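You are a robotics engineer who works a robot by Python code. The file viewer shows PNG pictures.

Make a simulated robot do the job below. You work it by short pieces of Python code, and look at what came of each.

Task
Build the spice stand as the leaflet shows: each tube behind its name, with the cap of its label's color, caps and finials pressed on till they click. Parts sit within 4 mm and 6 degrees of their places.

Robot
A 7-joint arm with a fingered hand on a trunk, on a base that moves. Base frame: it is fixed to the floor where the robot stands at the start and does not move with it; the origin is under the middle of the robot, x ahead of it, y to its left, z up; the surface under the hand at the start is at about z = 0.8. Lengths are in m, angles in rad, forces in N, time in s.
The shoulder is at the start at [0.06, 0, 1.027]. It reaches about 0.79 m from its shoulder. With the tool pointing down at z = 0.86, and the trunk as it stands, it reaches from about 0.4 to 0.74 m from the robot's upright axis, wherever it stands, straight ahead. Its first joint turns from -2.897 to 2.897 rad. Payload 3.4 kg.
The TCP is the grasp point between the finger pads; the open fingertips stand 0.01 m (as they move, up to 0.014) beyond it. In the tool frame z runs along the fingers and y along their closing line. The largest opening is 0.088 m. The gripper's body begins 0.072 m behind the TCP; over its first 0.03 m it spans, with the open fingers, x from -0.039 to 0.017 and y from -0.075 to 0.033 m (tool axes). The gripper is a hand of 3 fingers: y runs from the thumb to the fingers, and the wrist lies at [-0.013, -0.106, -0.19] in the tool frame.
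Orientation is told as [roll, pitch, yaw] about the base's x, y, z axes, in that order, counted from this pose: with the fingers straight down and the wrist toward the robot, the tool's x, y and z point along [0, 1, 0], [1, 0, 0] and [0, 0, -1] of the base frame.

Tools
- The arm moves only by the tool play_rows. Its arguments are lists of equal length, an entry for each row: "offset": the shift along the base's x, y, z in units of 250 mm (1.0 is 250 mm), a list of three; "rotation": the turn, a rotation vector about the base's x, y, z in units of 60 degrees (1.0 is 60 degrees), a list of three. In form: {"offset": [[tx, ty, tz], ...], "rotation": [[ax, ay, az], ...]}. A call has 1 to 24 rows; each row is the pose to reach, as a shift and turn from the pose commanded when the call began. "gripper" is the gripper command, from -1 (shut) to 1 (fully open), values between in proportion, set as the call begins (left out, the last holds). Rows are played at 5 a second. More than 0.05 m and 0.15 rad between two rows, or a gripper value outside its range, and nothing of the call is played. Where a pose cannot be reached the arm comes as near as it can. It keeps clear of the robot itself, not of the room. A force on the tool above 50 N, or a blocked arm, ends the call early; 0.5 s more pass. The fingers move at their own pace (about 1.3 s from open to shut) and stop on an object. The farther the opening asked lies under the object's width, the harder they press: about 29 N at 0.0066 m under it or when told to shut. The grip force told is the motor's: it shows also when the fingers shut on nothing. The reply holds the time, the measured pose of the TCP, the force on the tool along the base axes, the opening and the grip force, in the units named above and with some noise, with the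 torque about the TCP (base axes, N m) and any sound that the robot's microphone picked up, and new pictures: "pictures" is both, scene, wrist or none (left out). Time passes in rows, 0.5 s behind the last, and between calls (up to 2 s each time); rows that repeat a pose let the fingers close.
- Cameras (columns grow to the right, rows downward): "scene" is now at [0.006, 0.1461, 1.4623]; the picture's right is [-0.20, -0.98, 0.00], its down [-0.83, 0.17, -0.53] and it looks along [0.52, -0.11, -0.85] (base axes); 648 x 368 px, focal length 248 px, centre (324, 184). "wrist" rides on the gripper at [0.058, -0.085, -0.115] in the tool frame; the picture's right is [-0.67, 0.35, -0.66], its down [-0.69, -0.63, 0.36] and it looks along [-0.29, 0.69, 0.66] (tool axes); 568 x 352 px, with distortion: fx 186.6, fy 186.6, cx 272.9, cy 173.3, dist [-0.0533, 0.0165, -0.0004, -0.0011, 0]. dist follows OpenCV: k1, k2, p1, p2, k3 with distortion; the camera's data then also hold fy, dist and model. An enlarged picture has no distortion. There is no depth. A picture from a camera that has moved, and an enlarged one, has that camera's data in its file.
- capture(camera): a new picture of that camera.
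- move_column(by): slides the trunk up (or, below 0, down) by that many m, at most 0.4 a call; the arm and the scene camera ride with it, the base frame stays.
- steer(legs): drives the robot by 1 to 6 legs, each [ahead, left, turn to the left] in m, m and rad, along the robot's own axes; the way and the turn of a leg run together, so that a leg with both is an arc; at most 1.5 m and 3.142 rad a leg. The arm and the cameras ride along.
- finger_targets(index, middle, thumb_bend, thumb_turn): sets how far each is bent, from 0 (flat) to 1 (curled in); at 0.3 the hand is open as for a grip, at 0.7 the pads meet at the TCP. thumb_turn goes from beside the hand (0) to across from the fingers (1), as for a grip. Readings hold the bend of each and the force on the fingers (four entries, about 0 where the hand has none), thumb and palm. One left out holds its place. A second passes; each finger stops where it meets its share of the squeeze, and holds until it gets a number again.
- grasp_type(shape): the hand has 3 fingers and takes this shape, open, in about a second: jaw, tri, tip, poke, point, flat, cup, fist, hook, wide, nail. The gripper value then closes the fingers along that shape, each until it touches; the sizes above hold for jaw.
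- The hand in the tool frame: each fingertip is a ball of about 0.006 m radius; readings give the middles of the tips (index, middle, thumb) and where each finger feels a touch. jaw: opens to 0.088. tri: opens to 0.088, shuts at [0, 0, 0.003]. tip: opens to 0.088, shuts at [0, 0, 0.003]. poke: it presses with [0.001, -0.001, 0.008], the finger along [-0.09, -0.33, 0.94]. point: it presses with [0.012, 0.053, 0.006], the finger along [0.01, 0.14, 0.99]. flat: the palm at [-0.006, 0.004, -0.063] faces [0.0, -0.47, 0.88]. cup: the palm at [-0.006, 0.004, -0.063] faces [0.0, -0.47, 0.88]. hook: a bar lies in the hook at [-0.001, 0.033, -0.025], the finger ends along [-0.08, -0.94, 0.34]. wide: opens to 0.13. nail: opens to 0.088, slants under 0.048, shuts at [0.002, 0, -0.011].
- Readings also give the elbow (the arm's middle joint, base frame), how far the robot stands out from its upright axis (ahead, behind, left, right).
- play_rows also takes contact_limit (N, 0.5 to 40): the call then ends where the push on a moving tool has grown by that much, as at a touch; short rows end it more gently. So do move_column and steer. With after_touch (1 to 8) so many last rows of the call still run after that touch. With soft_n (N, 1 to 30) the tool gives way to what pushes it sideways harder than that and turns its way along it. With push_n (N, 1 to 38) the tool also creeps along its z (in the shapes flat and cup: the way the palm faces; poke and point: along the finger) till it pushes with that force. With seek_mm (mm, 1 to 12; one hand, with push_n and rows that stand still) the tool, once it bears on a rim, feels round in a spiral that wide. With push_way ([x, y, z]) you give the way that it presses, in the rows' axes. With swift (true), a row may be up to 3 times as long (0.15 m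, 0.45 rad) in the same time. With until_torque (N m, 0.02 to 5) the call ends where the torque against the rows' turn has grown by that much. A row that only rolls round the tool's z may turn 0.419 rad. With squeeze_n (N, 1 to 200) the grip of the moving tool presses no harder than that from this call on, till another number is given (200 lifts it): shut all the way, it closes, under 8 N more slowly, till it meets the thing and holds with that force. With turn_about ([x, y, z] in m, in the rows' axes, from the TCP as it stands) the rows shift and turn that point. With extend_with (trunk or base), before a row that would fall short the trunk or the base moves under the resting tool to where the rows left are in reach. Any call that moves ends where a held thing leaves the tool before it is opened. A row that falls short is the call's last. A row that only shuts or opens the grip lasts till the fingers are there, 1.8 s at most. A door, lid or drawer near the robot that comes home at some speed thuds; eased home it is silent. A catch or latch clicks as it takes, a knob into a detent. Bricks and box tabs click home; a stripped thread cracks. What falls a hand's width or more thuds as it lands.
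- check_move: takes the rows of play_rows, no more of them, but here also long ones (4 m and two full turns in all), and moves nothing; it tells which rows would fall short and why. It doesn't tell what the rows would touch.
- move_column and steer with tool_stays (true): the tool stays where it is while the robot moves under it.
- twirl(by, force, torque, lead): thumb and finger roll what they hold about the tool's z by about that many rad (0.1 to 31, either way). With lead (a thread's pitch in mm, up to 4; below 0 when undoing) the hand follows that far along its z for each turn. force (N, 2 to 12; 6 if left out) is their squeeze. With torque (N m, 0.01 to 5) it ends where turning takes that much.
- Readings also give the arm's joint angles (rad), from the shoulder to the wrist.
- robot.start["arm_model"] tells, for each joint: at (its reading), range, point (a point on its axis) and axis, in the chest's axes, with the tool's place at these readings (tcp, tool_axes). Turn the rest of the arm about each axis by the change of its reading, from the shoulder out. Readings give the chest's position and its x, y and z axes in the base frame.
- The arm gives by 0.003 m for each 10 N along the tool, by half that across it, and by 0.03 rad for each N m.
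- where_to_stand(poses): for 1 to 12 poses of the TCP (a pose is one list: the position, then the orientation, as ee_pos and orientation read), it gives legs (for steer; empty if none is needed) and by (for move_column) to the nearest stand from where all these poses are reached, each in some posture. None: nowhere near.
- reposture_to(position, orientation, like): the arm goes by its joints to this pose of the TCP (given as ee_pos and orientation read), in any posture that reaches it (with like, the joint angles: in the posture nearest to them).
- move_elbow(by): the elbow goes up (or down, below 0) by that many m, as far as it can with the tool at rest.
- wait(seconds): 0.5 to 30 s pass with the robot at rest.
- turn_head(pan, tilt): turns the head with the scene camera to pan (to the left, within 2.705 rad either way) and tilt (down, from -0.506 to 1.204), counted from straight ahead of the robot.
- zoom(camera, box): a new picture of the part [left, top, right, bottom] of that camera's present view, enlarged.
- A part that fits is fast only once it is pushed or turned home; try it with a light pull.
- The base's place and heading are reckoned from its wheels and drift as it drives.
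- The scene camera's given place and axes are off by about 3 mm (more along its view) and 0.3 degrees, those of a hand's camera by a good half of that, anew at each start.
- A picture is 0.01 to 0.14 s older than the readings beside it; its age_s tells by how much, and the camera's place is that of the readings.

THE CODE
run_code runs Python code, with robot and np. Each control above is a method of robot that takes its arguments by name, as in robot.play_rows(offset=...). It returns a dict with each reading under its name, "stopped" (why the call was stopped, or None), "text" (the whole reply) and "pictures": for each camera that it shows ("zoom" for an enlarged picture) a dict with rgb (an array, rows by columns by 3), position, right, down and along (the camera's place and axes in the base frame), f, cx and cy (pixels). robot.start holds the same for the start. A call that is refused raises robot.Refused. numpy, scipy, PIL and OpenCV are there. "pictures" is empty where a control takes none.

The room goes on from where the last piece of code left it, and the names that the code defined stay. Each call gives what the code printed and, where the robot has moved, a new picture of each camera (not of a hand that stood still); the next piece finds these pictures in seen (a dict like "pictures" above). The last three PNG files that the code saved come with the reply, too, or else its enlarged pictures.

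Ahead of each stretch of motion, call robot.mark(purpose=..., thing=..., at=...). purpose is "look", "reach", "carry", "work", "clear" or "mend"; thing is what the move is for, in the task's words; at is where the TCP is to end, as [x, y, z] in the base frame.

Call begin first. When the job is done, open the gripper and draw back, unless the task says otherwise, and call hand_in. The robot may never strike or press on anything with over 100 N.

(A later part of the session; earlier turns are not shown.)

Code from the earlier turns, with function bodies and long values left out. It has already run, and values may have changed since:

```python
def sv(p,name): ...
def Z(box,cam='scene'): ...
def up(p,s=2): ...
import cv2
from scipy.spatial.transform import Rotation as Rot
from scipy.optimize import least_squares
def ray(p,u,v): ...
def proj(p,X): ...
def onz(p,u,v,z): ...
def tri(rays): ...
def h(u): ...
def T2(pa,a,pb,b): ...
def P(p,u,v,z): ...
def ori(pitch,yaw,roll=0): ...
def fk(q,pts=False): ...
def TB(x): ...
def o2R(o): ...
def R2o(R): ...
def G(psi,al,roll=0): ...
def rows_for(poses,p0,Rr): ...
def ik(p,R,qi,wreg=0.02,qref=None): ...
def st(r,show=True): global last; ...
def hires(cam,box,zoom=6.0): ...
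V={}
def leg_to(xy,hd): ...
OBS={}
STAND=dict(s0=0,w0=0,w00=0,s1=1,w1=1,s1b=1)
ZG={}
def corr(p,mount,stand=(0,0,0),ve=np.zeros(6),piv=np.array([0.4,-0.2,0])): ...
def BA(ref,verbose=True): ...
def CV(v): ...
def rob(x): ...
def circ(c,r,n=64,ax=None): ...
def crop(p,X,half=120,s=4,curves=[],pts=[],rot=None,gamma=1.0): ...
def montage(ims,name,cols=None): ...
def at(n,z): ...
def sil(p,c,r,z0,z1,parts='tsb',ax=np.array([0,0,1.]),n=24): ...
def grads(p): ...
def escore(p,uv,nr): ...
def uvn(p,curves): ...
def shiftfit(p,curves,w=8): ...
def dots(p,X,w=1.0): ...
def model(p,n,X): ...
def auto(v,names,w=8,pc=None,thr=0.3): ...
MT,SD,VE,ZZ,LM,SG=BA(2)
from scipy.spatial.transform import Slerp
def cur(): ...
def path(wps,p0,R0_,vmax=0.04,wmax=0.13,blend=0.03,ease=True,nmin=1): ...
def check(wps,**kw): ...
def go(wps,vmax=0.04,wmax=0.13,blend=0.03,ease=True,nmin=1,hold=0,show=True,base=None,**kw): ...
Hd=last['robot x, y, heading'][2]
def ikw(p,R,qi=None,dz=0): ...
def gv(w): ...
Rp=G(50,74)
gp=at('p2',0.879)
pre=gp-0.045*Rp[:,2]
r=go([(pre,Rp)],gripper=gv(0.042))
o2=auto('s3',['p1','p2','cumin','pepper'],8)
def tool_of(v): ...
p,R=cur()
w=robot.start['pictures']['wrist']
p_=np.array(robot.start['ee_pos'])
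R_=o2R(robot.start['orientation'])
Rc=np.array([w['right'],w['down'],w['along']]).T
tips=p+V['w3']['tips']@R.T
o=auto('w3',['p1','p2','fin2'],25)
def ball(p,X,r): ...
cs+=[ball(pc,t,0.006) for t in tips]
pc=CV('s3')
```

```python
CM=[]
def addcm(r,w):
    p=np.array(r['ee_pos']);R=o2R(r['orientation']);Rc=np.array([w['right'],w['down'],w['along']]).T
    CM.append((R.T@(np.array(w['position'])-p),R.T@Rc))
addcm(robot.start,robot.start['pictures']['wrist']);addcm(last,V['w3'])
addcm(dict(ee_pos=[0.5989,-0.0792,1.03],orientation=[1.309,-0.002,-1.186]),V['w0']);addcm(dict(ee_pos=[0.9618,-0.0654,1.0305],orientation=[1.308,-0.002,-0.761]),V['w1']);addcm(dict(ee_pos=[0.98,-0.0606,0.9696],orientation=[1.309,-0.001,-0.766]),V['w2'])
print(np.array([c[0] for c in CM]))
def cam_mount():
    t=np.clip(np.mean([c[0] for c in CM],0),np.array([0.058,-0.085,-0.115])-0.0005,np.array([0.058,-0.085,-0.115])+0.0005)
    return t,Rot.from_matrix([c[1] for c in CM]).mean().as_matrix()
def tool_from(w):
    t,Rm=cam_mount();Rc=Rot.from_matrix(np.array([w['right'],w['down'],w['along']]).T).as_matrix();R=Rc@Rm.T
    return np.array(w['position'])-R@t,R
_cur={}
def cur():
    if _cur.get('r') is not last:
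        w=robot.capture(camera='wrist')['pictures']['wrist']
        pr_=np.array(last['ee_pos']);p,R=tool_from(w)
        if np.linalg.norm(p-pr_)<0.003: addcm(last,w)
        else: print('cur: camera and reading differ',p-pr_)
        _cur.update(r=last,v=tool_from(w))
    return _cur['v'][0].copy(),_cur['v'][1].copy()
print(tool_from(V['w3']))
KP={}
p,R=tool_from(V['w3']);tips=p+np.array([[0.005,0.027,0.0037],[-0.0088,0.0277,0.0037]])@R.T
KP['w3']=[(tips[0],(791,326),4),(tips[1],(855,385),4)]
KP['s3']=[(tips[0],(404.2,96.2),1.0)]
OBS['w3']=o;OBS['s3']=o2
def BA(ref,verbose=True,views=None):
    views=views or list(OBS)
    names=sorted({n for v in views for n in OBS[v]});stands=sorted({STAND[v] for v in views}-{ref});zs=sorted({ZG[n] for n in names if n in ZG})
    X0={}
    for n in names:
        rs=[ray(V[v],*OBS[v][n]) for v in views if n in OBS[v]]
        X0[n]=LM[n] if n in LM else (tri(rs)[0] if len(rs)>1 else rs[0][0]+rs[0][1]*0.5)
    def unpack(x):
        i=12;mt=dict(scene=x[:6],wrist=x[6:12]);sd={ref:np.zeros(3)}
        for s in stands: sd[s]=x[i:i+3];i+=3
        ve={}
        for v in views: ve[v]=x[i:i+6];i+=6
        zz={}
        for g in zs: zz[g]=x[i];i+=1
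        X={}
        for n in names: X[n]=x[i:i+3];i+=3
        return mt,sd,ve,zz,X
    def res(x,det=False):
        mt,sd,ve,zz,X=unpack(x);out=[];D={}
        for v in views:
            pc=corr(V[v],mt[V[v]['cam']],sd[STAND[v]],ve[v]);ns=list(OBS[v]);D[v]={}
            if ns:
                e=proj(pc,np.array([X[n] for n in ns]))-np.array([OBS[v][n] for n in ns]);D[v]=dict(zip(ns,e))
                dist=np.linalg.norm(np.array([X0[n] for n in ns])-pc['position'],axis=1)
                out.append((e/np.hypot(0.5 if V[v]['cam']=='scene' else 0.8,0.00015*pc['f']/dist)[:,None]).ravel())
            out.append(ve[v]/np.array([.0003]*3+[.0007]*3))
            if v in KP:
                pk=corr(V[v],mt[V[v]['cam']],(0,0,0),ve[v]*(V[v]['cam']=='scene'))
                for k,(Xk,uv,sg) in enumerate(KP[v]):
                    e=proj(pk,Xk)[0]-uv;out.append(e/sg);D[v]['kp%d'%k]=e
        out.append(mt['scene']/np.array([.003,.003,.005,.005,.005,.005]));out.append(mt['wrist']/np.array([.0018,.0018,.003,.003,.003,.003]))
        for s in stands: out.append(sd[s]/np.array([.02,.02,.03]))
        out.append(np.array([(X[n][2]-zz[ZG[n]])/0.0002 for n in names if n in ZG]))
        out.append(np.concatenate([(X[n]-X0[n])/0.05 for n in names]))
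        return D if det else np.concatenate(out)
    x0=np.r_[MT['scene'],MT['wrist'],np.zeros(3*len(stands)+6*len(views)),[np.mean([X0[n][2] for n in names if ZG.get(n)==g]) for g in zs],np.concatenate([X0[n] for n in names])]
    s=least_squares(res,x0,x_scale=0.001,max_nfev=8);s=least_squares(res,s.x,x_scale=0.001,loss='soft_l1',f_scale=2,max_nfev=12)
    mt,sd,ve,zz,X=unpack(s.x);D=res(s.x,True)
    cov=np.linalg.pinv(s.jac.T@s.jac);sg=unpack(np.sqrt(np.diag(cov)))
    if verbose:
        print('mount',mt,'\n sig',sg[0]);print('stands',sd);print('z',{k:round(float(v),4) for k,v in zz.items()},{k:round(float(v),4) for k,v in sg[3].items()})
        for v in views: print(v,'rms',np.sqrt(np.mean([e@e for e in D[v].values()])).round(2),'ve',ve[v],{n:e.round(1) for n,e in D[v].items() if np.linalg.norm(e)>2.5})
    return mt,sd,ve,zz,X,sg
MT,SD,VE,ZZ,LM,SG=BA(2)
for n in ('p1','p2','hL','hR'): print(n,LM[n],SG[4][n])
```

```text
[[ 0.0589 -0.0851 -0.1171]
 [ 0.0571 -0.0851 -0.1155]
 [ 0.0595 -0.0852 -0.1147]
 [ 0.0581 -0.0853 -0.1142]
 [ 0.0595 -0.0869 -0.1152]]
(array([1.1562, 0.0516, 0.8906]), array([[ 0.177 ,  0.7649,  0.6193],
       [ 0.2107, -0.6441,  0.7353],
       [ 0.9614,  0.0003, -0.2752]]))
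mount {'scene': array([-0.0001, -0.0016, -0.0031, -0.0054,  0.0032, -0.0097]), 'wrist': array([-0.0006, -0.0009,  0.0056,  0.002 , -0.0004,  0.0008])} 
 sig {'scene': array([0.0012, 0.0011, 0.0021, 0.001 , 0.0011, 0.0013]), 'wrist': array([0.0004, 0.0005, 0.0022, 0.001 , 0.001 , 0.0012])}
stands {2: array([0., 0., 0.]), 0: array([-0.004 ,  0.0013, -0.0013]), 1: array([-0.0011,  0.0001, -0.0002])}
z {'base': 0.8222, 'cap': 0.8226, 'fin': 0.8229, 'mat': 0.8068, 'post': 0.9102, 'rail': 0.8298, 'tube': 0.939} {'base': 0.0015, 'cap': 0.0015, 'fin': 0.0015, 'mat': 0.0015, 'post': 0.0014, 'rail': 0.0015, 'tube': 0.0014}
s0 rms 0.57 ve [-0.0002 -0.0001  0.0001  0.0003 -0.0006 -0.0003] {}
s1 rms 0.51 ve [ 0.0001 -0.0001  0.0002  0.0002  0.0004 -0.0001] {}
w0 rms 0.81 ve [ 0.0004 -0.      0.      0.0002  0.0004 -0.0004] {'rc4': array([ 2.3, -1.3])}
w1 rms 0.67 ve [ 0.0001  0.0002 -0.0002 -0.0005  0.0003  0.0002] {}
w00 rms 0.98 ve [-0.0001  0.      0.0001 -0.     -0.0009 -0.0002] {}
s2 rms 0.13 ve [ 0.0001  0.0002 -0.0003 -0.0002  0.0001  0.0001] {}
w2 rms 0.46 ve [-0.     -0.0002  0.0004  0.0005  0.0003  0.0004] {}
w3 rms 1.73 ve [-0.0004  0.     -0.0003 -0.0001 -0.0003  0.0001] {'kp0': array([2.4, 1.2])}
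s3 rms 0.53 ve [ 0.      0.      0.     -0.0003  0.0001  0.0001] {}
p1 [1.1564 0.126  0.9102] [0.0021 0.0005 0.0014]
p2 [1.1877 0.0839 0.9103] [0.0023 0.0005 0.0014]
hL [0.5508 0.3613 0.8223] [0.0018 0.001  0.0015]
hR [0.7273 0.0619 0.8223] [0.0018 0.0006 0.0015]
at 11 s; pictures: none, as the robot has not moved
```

```python
tipo=np.array([[0.0046,0.0492,0.0023],[-0.0089,0.0502,0.003],[0.0001,-0.0503,0.0011]])
ims=[]
for v,k in (('w2',2),('w0',2),('w00',0)):
    p,R=tool_from(V[v]);T_=p+tipo@R.T
    pc=corr(V[v],MT['wrist']);m0=MT['wrist'].copy();m0[2]=0;pc0=corr(V[v],m0)
    cs=[ball(pc,t,0.006) for t in T_]
    s_=1048/V[v]['f']
    im=crop(pc,T_[k],110/s_,3*s_,cs);M=crop.M
    for t in T_:
        for q in proj(pc0,ball(pc0,t,0.006))@M[:,:2].T+M[:,2]: cv2.circle(im,tuple(np.round(q).astype(int)),1,(255,0,0),-1)
    ims.append(im)
v='w3';p,R=tool_from(V[v]);T_=p+np.array([[0.005,0.027,0.0037],[-0.0088,0.0277,0.0037],[0.0002,-0.027,0.003]])@R.T;pc=corr(V[v],MT['wrist'])
ims.append(crop(pc,T_.mean(0),220,1.5,[ball(pc,t,0.006) for t in T_]))
montage(ims,'a.png',2)
```

```text
at 11 s; pictures: a.png
```

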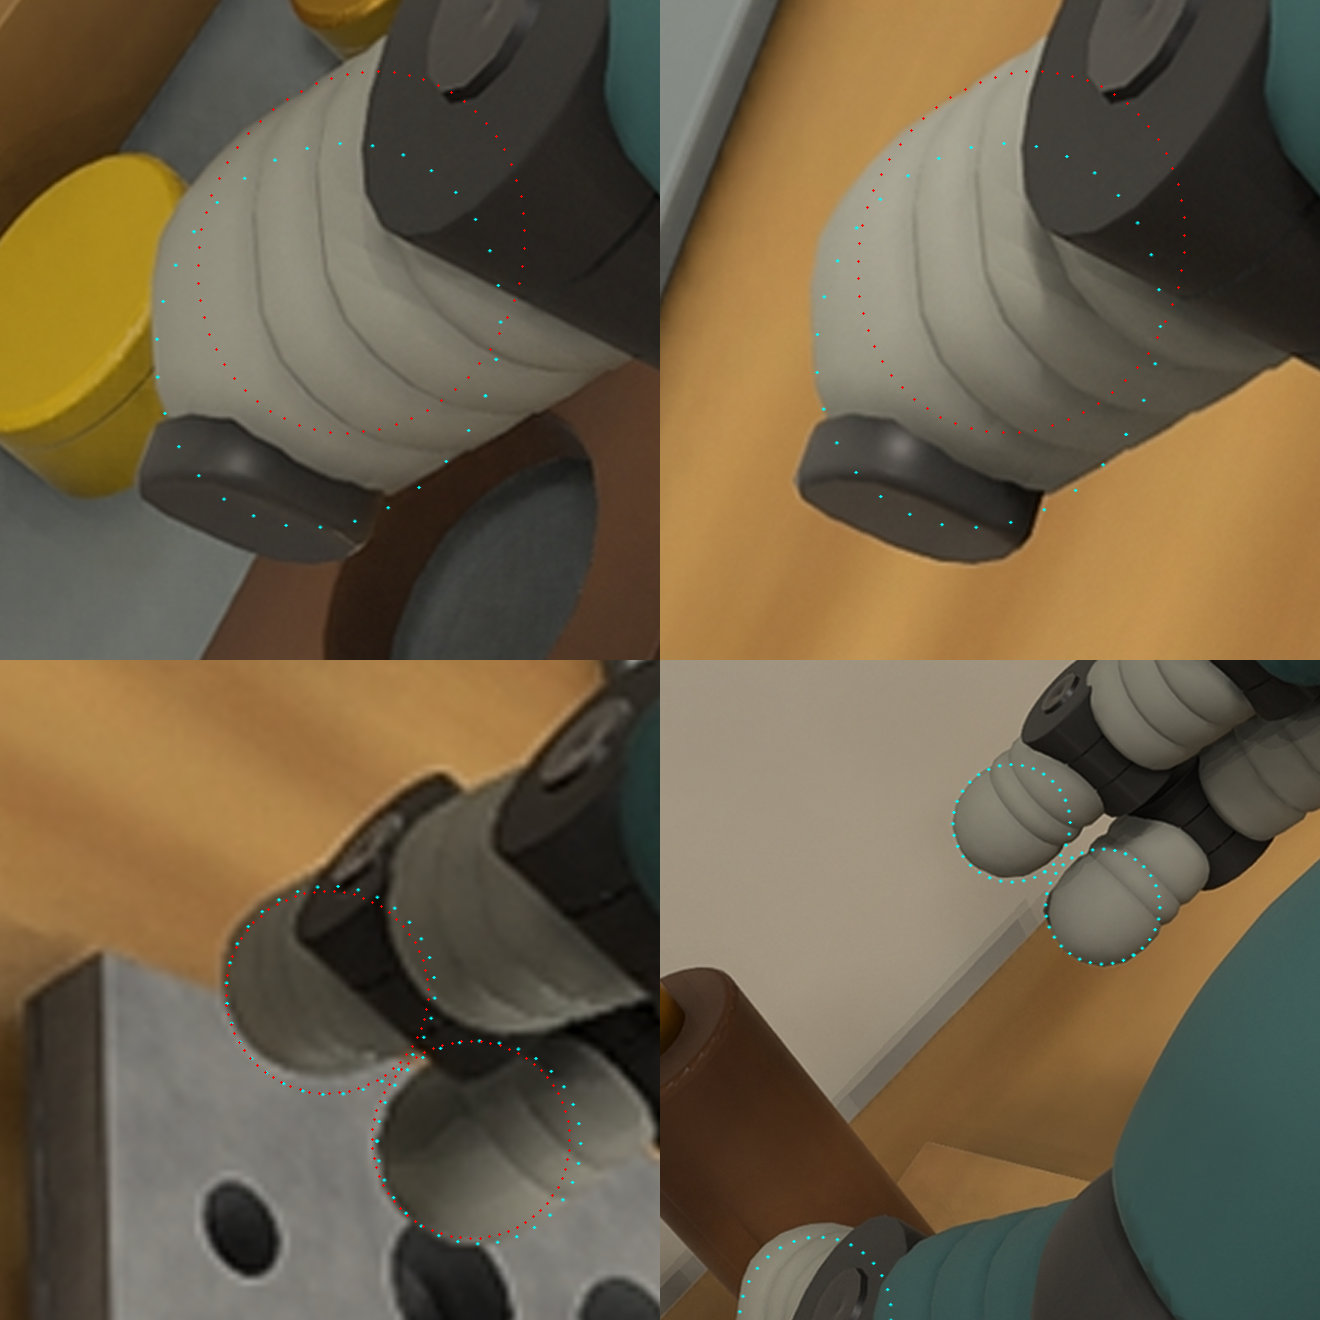

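```python
p,R=tool_from(V['w2']);Xk=p+R@tipo[2];KP['w2']=[(Xk,tuple(proj(corr(V['w2'],MT['wrist']),Xk)[0]+[1,-5]),5)]
MT,SD,VE,ZZ,LM,SG=BA(2,False);print(MT,ZZ,LM['p2'],LM['p1'])
gp=at('p2',0.8785)-0.002*Rp[:,2]
r=check([(gp,Rp),(gp+[0,0,0.03],Rp)]);q,e,er,pts=ikw(gp,Rp);print(q,e,er)
if 'every row' in r['text']:
    robot.mark(purpose='reach',thing='first post',at=list(gp))
    r=go([(gp,Rp)],vmax=0.015,hold=1)
    print(cur()[0]-gp,np.degrees(Rot.from_matrix(cur()[1]@Rp.T).as_rotvec()))
    V['w4']=hires('wrist',[200,150,330,260]);STAND['w4']=2;tool_of('w4')
    pc=CV('w4');s,sc=shiftfit(pc,model(pc,'p2',LM['p2']),20);print(s,sc)
    montage([crop(pc,gp,(300,260),2,model(pc,'p2',LM['p2']))],'a.png')
```

```text
{'scene': array([-0.0002, -0.0014, -0.0035, -0.0054,  0.0032, -0.0097]), 'wrist': array([-0.0006, -0.0009,  0.005 ,  0.0021, -0.0004,  0.0008])} {'base': np.float64(0.8226067043844939), 'cap': np.float64(0.8229825405099113), 'fin': np.float64(0.8232282985669622), 'mat': np.float64(0.8071862107172604), 'post': np.float64(0.9105654429171616), 'rail': np.float64(0.8301423480138849), 'tube': np.float64(0.9393003365797704)} [1.187  0.0839 0.9106] [1.1558 0.126  0.9105]
4 rows: every row is in reach
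[ 0.0265  1.4356 -0.0479  0.3999  1.3807 -0.1692  0.1077] 8.536194930448654e-05 0.0001872936398437286
t: 13.2 | stopped: None | ee_pos: [1.185, 0.0845, 0.8792] | orientation: [1.291, 0.001, -0.701] | force: [0.3, -0.6, 0.7] | moment: [-0.02, 0.02, 0.0] | finger_gap: 0.0404 | finger_force: 0.0 | finger forces: [0.0, 0.0, 0.0, 0.0, 0.1, 0.0] | joint angles: [0.117, 1.452, 0.41, 0.396, 1.096, -0.251, -0.058] | chest position: [0.3996, -0.2301, 0.9658] | robot x, y, heading: [0.3982, -0.2327, 0.422]
   >> joints allow a turn about the tool's z of: [0.0, 0.0]
[-0.0005  0.0008  0.0015] [-0.0713  0.1042 -0.0984]
[ -1.875 -12.25 ] 0.771279599297474
at 13 s; pictures: scene, wrist, a.png
```

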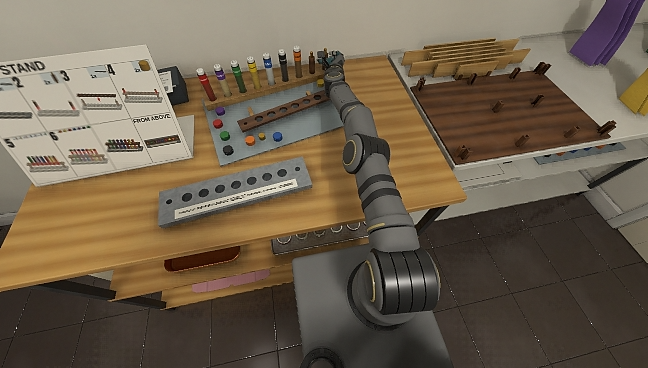

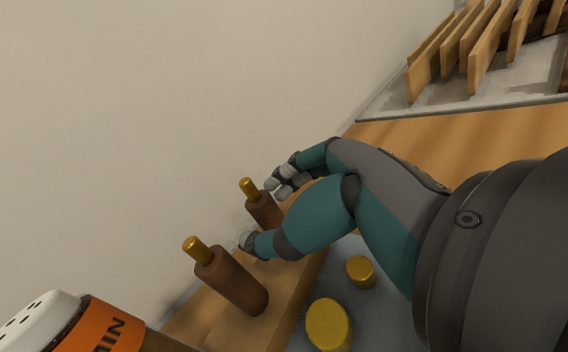

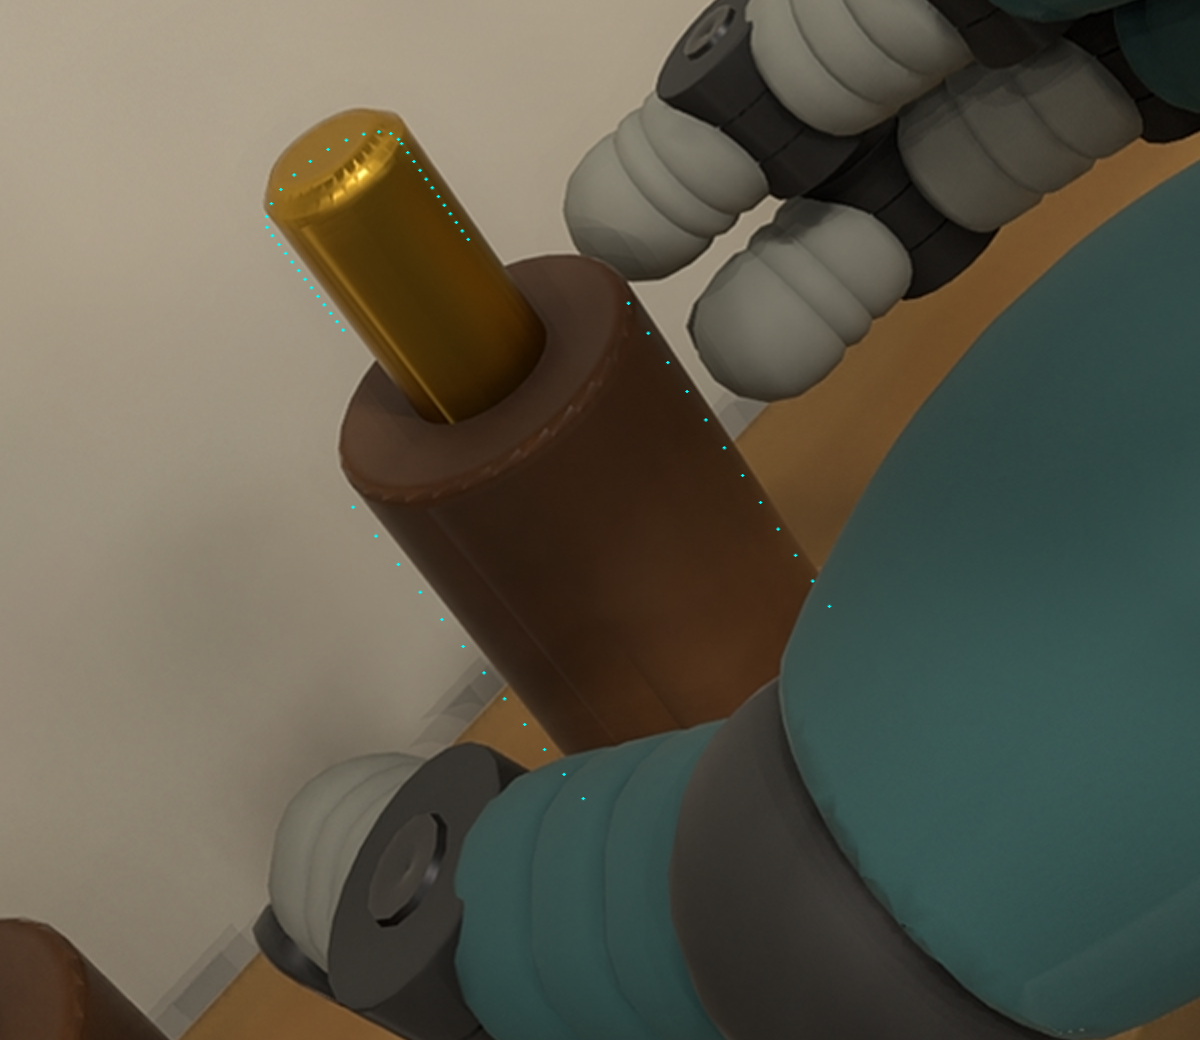

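```python
TR=dict(p=None,R=None,n=0)
def meas():
    w=robot.capture(camera='wrist')['pictures']['wrist'];pr_=np.array(last['ee_pos']);Rr_=o2R(last['orientation']);p,R=tool_from(w)
    if np.linalg.norm(p-pr_)<0.004: addcm(last,w)
    return (p+pr_)/2,Rot.from_matrix([R,Rr_]).mean().as_matrix()
def resync():
    p,R=meas();TR.update(p=p,R=R,n=1)
def cur(): return TR['p'].copy(),TR['R'].copy()
def go(wps,vmax=0.04,wmax=0.13,blend=0.03,ease=True,nmin=1,hold=0,show=True,free=True,**kw):
    p0,Rr_=cur();ps=path(wps,p0,Rr_,vmax,wmax,blend,ease,nmin);ps+=[ps[-1]]*hold
    while ps:
        chunk,ps=ps[:24],ps[24:]
        r=robot.play_rows(**rows_for(chunk,p0,Rr_),**kw);p0,Rr_=chunk[-1]
        st(r,show and (not ps or bool(r['stopped'])))
        if r['stopped']: break
    p,R=meas();e=p-p0;er=Rot.from_matrix(R@Rr_.T).as_rotvec()
    if show: print('   meas-cmd mm',(e*1000).round(1),'deg',np.degrees(er).round(2))
    if r['stopped'] or 'push_n' in kw or 'soft_n' in kw or (free and np.linalg.norm(e)>0.004): TR.update(p=p,R=R,n=1)
    elif free:
        TR['n']+=1;g=max(1/TR['n'],0.3);TR.update(p=p0+g*e,R=Rot.from_rotvec(g*er).as_matrix()@Rr_)
    else: TR.update(p=p0,R=Rr_)
    return r
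def fing(r):
    print('   tips',r['fingertips'],'bend',r['bend'])
TR.update(p=gp+[-0.0003,0.0004,0.0005],R=Rp.copy(),n=2)
robot.mark(purpose='reach',thing='first post',at=list(gp))
r=go([cur()],nmin=1,gripper=-1,squeeze_n=20,free=False);fing(r)
V['w5']=hires('wrist',[200,150,330,260]);STAND['w5']=2
pc=CV('w5');montage([crop(pc,gp,(300,260),2,model(pc,'p2',LM['p2']))],'a.png')
```

```text
t: 15.1 | stopped: None | ee_pos: [1.1865, 0.0831, 0.8805] | orientation: [1.291, 0.001, -0.701] | force: [0.7, -0.5, 1.8] | moment: [-0.04, -0.06, 0.0] | finger_gap: 0.0152 | finger_force: 20.2 | finger forces: [12.9, 5.6, 0.0, 0.0, 17.2, 0.1] | joint angles: [0.117, 1.452, 0.41, 0.394, 1.096, -0.251, -0.058] | chest position: [0.3996, -0.2302, 0.9658] | robot x, y, heading: [0.3982, -0.2327, 0.422]
   >> mean force: [0.25, -0.05, 0.2] / touch: [[0.002, 0.0095, 0.0015], [-0.0098, 0.01, 0.0027], [0.0007, -0.0118, 0.0019]] / joints allow a turn about the tool's z of: [0.0, 0.0]
   meas-cmd mm [ 0.5 -0.   1.3] deg [-0.03  0.05 -0.16]
   tips [[0.0034, 0.0116, 0.0032], [-0.0103, 0.0138, 0.0031], [-0.0005, -0.0155, 0.0019]] bend [0.64, 0.64, 0.61, 1.0]
at 15 s; pictures: scene, wrist, a.png
```

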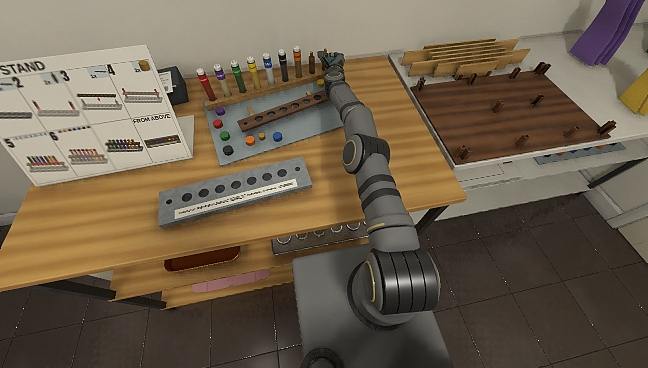

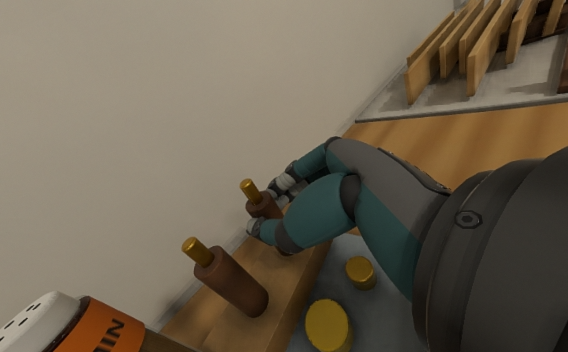

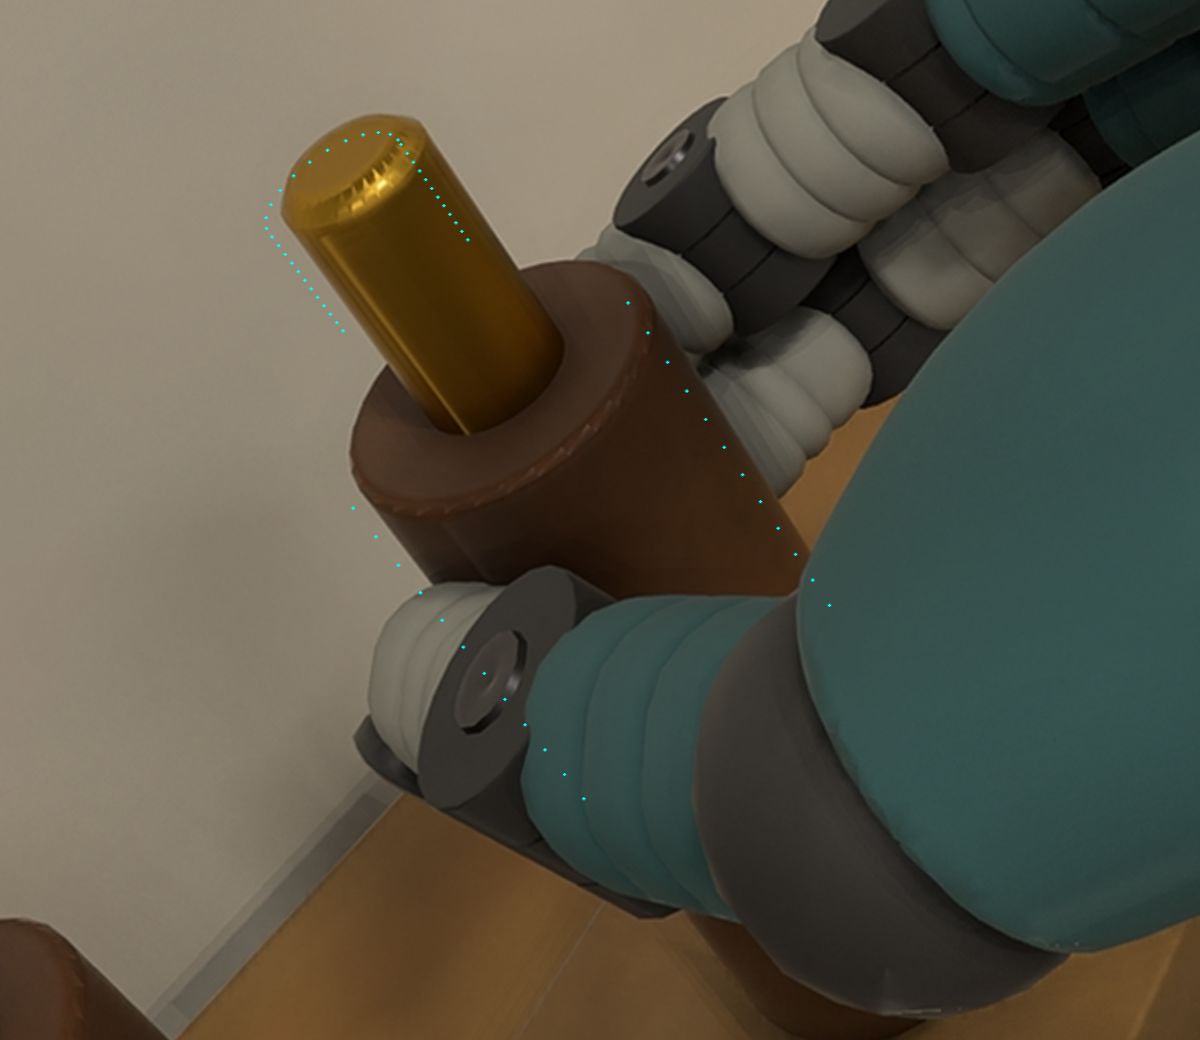

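```python
print(V['w4']['position'],V['w5']['position'],V['w4']['along'],V['w5']['along'])
p0,Rr_=cur()
Rh_=G(65,74);hov=at('hL',0.896)-0.002*Rh_[:,2]
wps=[(p0+[0,0,0.035],Rr_),(p0+TB([-0.10,0.02,0.06]),G(52,74)),(hov+[0.02,-0.015,0.035],Rh_),(hov,Rh_)]
r=check(wps)
robot.mark(purpose='carry',thing='first post',at=list(hov-[0,0,0.028]))
r=go([(p0+[0,0,0.024],Rr_)],vmax=0.012,ease=False);fing(r)
V['w6']=hires('wrist',[225,165,335,280]);STAND['w6']=2
pc=CV('w6');montage([crop(pc,cur()[0]-[0,0,0.015],(300,300),2,model(pc,'p2',LM['p2']+[0,0,0.024]))],'a.png')
```

```text
[1.0591 0.0656 0.9689] [1.0593 0.0651 0.9693] [ 0.8887 -0.0229 -0.458 ] [ 0.8891 -0.0239 -0.457 ]
21 rows: every row is in reach
t: 16.3 | stopped: None | ee_pos: [1.1846, 0.0827, 0.9034] | orientation: [1.291, 0.001, -0.701] | force: [-0.2, 0.5, -0.3] | moment: [-0.02, -0.01, 0.04] | finger_gap: 0.0155 | finger_force: 19.8 | finger forces: [12.6, 5.4, 0.0, 0.1, 17.7, 0.0] | joint angles: [0.138, 1.367, 0.415, 0.485, 1.115, -0.265, -0.072] | chest position: [0.4004, -0.2294, 0.9656] | robot x, y, heading: [0.3982, -0.2327, 0.422]
   >> touch: [[0.0019, 0.0083, 0.0012], [-0.0095, 0.0096, 0.0026], [0.0003, -0.0119, 0.0009]] / joints allow a turn about the tool's z of: [0.0, 0.0]
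   meas-cmd mm [-1.3 -0.2  0.4] deg [-0.01  0.06 -0.14]
   tips [[0.0025, 0.0117, 0.0028], [-0.0095, 0.0131, 0.0024], [-0.0005, -0.0155, 0.0019]] bend [0.64, 0.64, 0.61, 1.0]
at 16 s; pictures: scene, wrist, a.png
```

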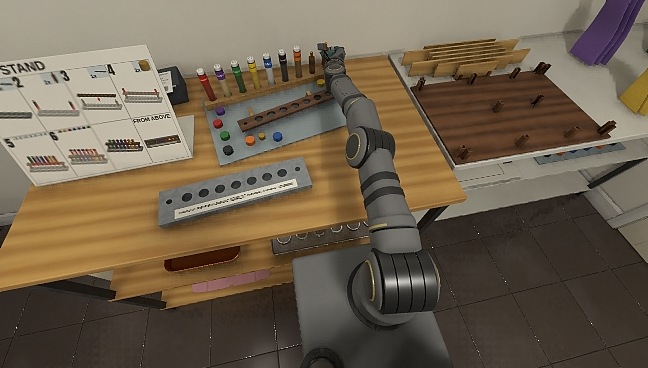

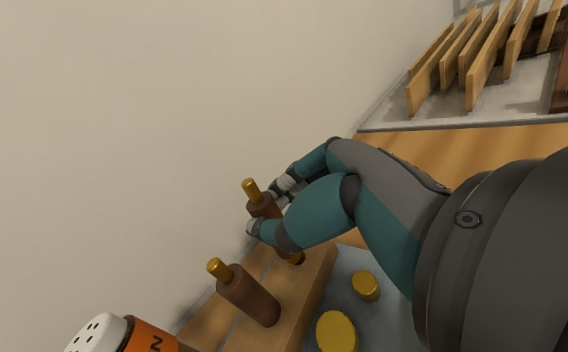

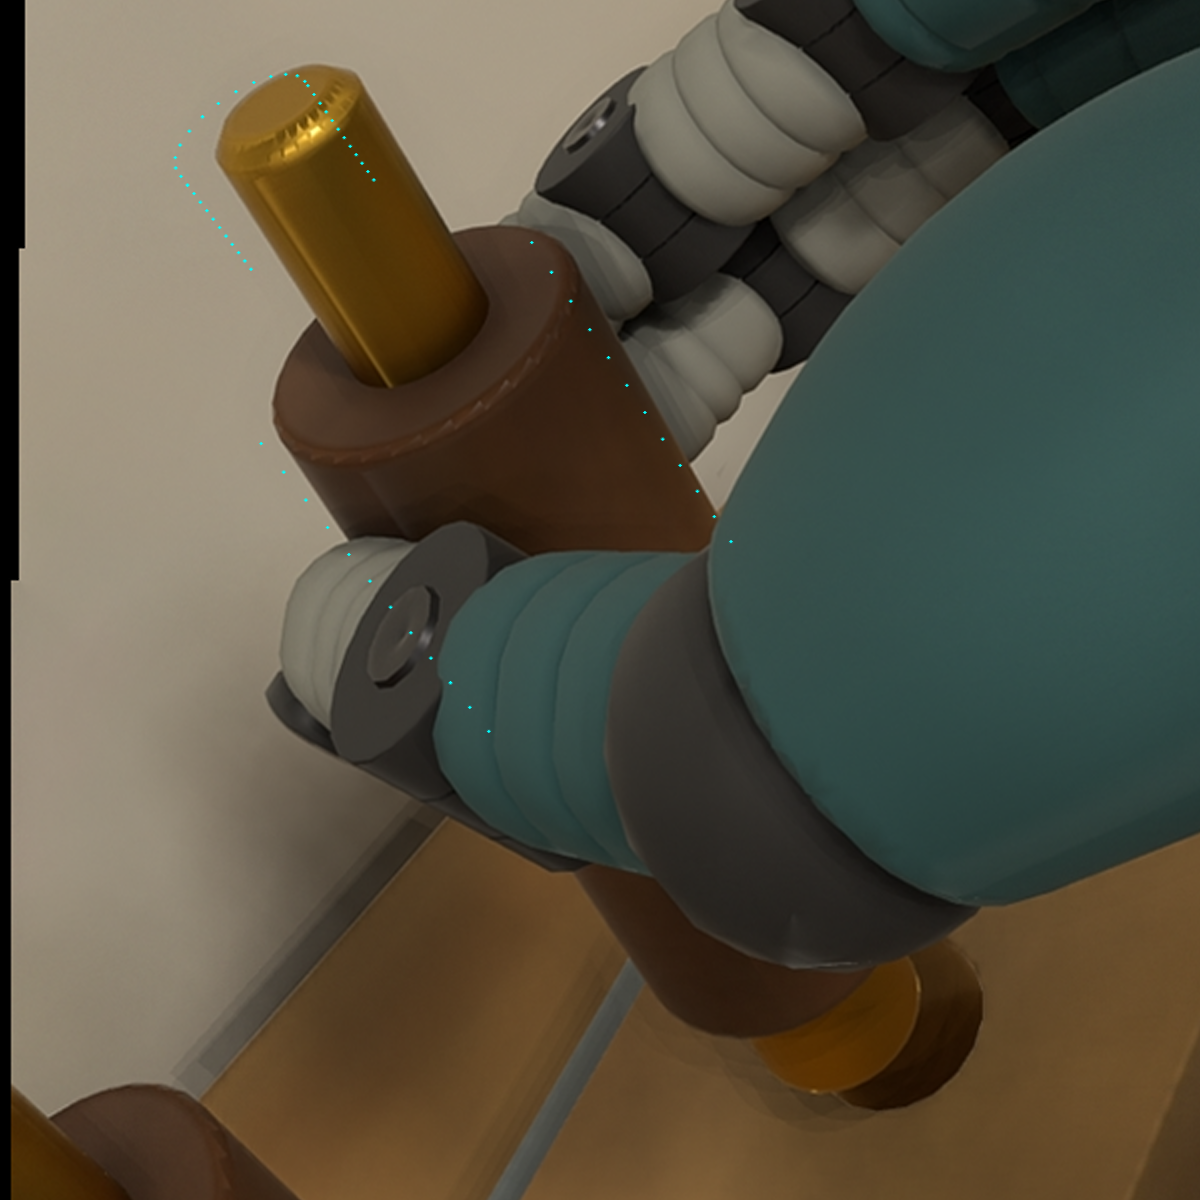

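```python
def edges(p,U,N,w,thr=0.25):
    gx,gy,_=grads(p);s=np.arange(-w-1,w+1.01,0.5);uv=U[:,None]+s[None,:,None]*N[:,None]
    mx,my=uv[...,0].astype(np.float32),uv[...,1].astype(np.float32)
    g=np.linalg.norm(cv2.remap(gx,mx,my,cv2.INTER_LINEAR)*N[:,None,None,0]+cv2.remap(gy,mx,my,cv2.INTER_LINEAR)*N[:,None,None,1],axis=-1)
    gw=g*np.exp(-0.5*(s/(w*0.9))**2);k=np.clip(np.argmax(gw,1),1,len(s)-2);i=np.arange(len(U))
    a,b,c=g[i,k-1],g[i,k],g[i,k+1];dlt=np.clip(0.5*(a-c)/np.minimum(a-2*b+c,-1e-6),-1,1)
    E=U+(s[k]+0.5*dlt)[:,None]*N;ok=(b>thr)&(k>1)&(k<len(s)-2)
    H,W=p['rgb'].shape[:2];ok&=(U[:,0]>w+25)&(U[:,0]<W-w-25)&(U[:,1]>w+8)&(U[:,1]<H-w-8)
    if p.get('mask') is not None: ok&=~p['mask'][np.clip(U[:,1].astype(int),0,H-1),np.clip(U[:,0].astype(int),0,W-1)]
    return E,ok
def fit(ps,fn,x0,sig,ws=(14,8,4,3),verbose=True,xp=None):
    x=np.array(x0,float);x0=np.array(x0 if xp is None else xp,float);sig=np.array(sig,float)
    for w in ws:
        dat=[]
        for p in ps:
            U,N=uvn(p,fn(p,x));E,ok=edges(p,U,N,w if p['cam']=='wrist' else max(2,w/3));dat.append((E,N,ok))
        def res(x):
            return np.concatenate([(((np.vstack([proj(p,c) for c in fn(p,x)])-E)*N).sum(1))[ok] for p,(E,N,ok) in zip(ps,dat)]+[(x-x0)/sig*2])
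        s=least_squares(res,x,x_scale=sig,loss='cauchy',f_scale=max(0.7,w/5));x=s.x
    r_=res(x)[:-len(x)];cov=np.linalg.pinv(s.jac.T@s.jac)
    if verbose: print('   fit n',[int(d[2].sum()) for d in dat],'inl',int((abs(r_)<1.2).sum()),'med',np.median(abs(r_)).round(2),'sig',np.sqrt(np.diag(cov))*2)
    return x
def axv(a,b): v=np.array([a,b,1.]);return v/np.linalg.norm(v)
# thumb outline in normalised wrist coordinates, taken from the picture above
Mi=cv2.invertAffineTransform(crop.M);pcw=CV('w6')
TH=np.array([(262,690),(275,600),(350,528),(460,512),(535,545),(700,540),(740,440),(900,200),(1200,30),(2500,30),(2500,800),(1200,845),(1000,915),(900,972),(790,978),(690,930),(640,885),(550,880),(330,770)],float)@Mi[:,:2].T+Mi[:,2]
THN=(TH-[pcw['cx'],pcw['cy']])/pcw['f']
def thumbmask(p,grow=4):
    m=np.zeros(p['rgb'].shape[:2],np.uint8);cv2.fillPoly(m,[np.round(THN*p['f']+[p['cx'],p['cy']]).astype(np.int32)],1)
    p['mask']=cv2.dilate(m,np.ones((2*grow+1,2*grow+1),np.uint8))>0;return p
PD=dict(rp=0.0049,rb=0.011,rg=0.007,zt=-0.0175,zb=-0.076,zg=-0.090)
def postc(p,x,D=None):
    D=D or PD;ax=axv(x[3],x[4]);c=np.array(x[:3])
    return sil(p,c,D['rp'],-0.012,-0.0015,'s',ax,12)+sil(p,c,D['rp']-0.0012,0,0,'t',ax,10)[:1]+sil(p,c,D['rb'],D['zb']+0.001,D['zt']-0.001,'s',ax,36)+sil(p,c,D['rb']-0.0003,D['zb'],D['zt'],'b',ax,16)+sil(p,c,D['rg'],D['zg']+0.0003,D['zb']-0.006,'sb',ax,10)
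# sizes from the standing posts
vs=[CV(v) for v in ('s2','w2','w3','w1')]
def fn(p,x):
    c=np.array(x[:3]);return sil(p,c,x[3],-0.010,-0.0015,'s',n=12)+sil(p,c,x[3]-0.0012,0,0,'t',n=10)+sil(p,c,x[4],-0.074,-0.02,'s',n=30)+sil(p,c,x[4]-0.0003,x[5],0,'b',n=16)+sil(p,c,x[4]-0.0003,0,x[6],'T',n=16)
x=fit(vs,fn,np.r_[LM['p1'],0.0049,0.011,-0.076,-0.0175],[.002]*3+[.001,.001,.003,.002],ws=(6,4,3));print(x,LM['p1'])
PD.update(rp=x[3],rb=x[4],zb=x[5],zt=x[6],zg=x[5]-0.014)
pw=thumbmask(CV('w6'))
def fn(p,x): return postc(p,x,dict(PD,rg=x[5],zg=x[6]))
x=fit([pw],fn,np.r_[LM['p2']+[-0.002,-0.002,0.024],-0.02,-0.02,0.007,PD['zg']],[.004]*3+[.1,.1,.001,.003],ws=(20,14,8,4,3));print(x,np.degrees(x[3:5]))
montage([crop(pw,cur()[0]-[0,0,0.015],(300,300),2,fn(pw,x))],'a.png')
```

```text
fit n [122, 123, 120, 122] inl 468 med 0.17 sig [0.0002 0.0002 0.0002 0.     0.     0.0002 0.0002]
[ 1.1559  0.126   0.9109  0.0049  0.0109 -0.0789 -0.0185] [1.1558 0.126  0.9105]
   fit n [85] inl 77 med 0.26 sig [0.001  0.0001 0.0004 0.0099 0.0021 0.0002 0.0005]
[ 1.1832  0.0807  0.9358  0.0159 -0.0579  0.0068 -0.0922] [ 0.9105 -3.3185]
at 16 s; pictures: a.png
```

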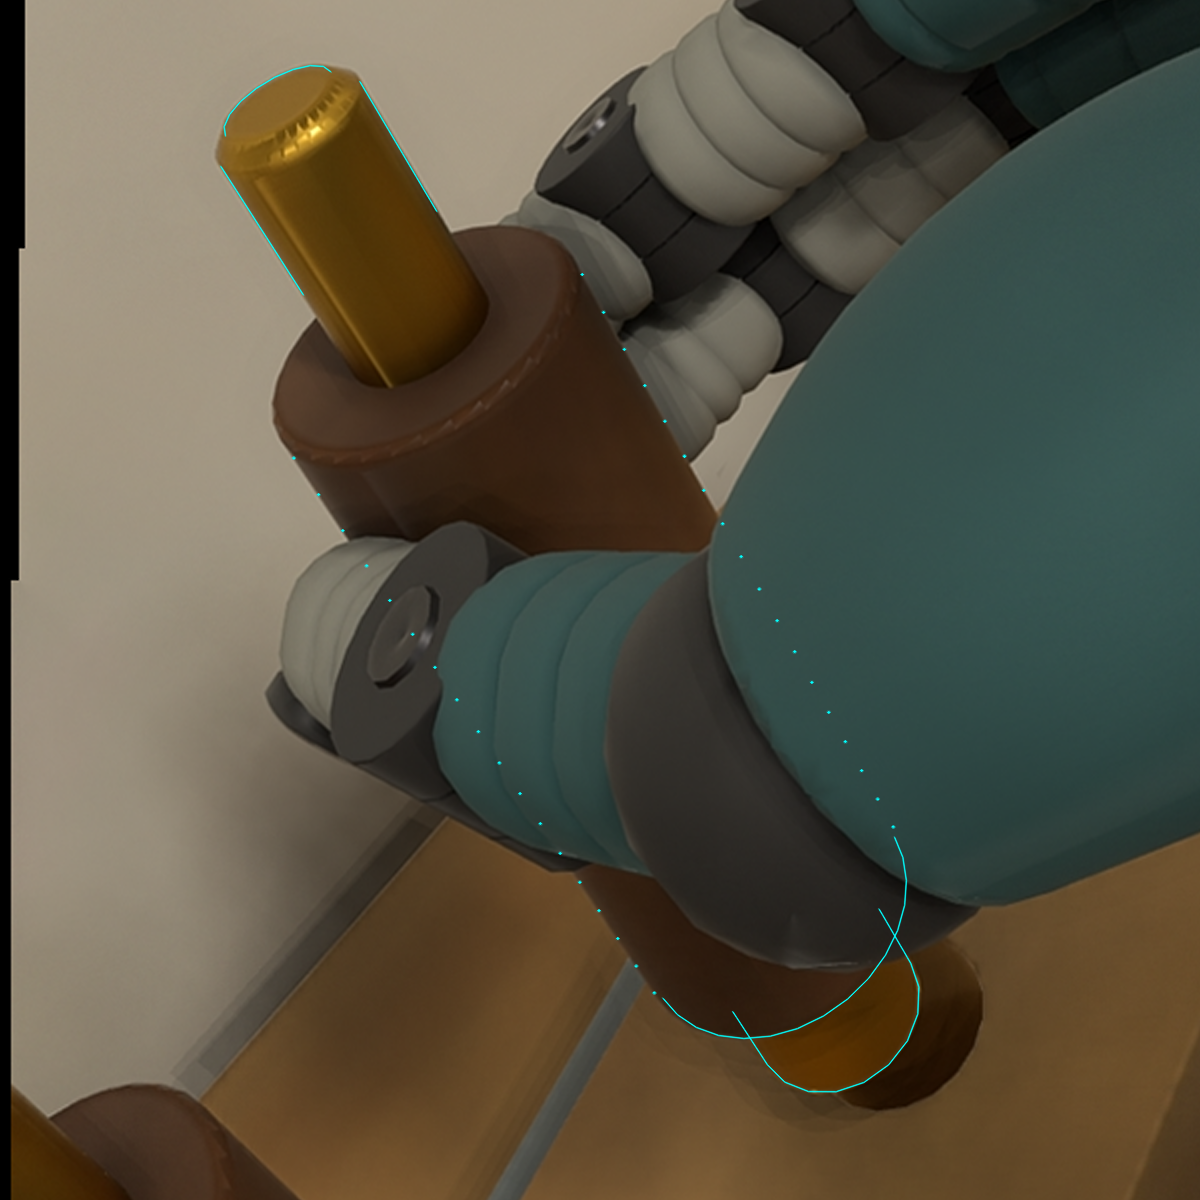

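```python
PD.update(rg=0.0069,zg=-0.0922)
def in_tool(v,top,ax):
    p,R=tool_from(V[v]);return R.T@(np.array(top)-p),R.T@ax
def place_pose(ot,at_,Rn,X,ax=np.array([0,0,1.])):
    """tool pose near Rn that puts the held point ot at X with its axis at_ along ax"""
    R=Rot.align_vectors([ax],[Rn@at_])[0].as_matrix()@Rn
    return np.array(X)-R@ot,R
top_t,ax_t=in_tool('w6',x[:3],axv(x[3],x[4]));tip_t=top_t+ax_t*PD['zg'];print(top_t,ax_t,tip_t)
hov,Rh_=place_pose(tip_t,ax_t,G(65,74),LM['hL']+[0,0,0.010])
p0,Rr_=cur()
wps=[(p0+TB([-0.02,0.0,0.018]),Rr_),(p0+TB([-0.11,0.03,0.04]),G(52,74)),(hov+[0.02,-0.015,0.035],Rh_),(hov,Rh_)]
r=check(wps)
robot.mark(purpose='carry',thing='first post',at=list(hov-[0,0,0.023]))
r=go(wps);fing(r)
def sbox(X,hw=54,hh=30.6):
    p=robot.capture(camera='scene')['pictures']['scene'];c=proj(corr(p,MT['scene']),X).mean(0);return [c[0]-hw,c[1]-hh,c[0]+hw,c[1]+hh]
def shot(v,cam,box,stand=None):
    V[v]=hires(cam,box);STAND[v]=ST if stand is None else stand;return CV(v)
ST=2
pw=thumbmask(shot('w7','wrist',[225,165,345,300]));ps=shot('s7','scene',sbox(LM['hL']+[0,0,0.045]))
p,R=tool_from(V['w7']);x0=np.r_[p+R@top_t,(R@ax_t)[:2]]
montage([crop(pw,cur()[0]-[0,0,0.025],(300,330),1.5,postc(pw,x0)+[circ(LM['hL'],0.0076)]),crop(ps,cur()[0]-[0,0,0.025],(90,110),4.5,postc(ps,x0)+[circ(LM['hL'],0.0076)])],'a.png')
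```

```text
[ 0.0295  0.0007 -0.0104] [ 0.9499  0.0489 -0.3089] [-0.0581 -0.0038  0.0181]
20 rows: every row is in reach
t: 21.5 | stopped: None | ee_pos: [0.5508, 0.3609, 0.8939] | orientation: [1.257, -0.051, -0.433] | force: [0.1, -0.7, -0.5] | moment: [-0.03, -0.02, -0.01] | finger_gap: 0.0149 | finger_force: 19.8 | finger forces: [12.1, 6.1, 0.1, 0.1, 18.3, 0.0] | joint angles: [-0.75, 0.962, 0.794, 1.576, 1.066, -1.604, 0.412] | chest position: [0.3996, -0.2302, 0.9678] | robot x, y, heading: [0.3982, -0.2327, 0.422]
   >> touch: [[0.0018, 0.0089, 0.0017], [-0.0084, 0.0098, 0.0028], [-0.0003, -0.0123, 0.0021]] / joints allow a turn about the tool's z of: [3.491, -5.236]
   meas-cmd mm [-0.6 -0.6 -0.2] deg [-0.01 -0.08  0.23]
   tips [[0.0029, 0.0106, 0.0024], [-0.0095, 0.0131, 0.0024], [-0.0008, -0.0145, 0.0022]] bend [0.65, 0.64, 0.61, 1.0]
at 21 s; pictures: scene, wrist, a.png
```

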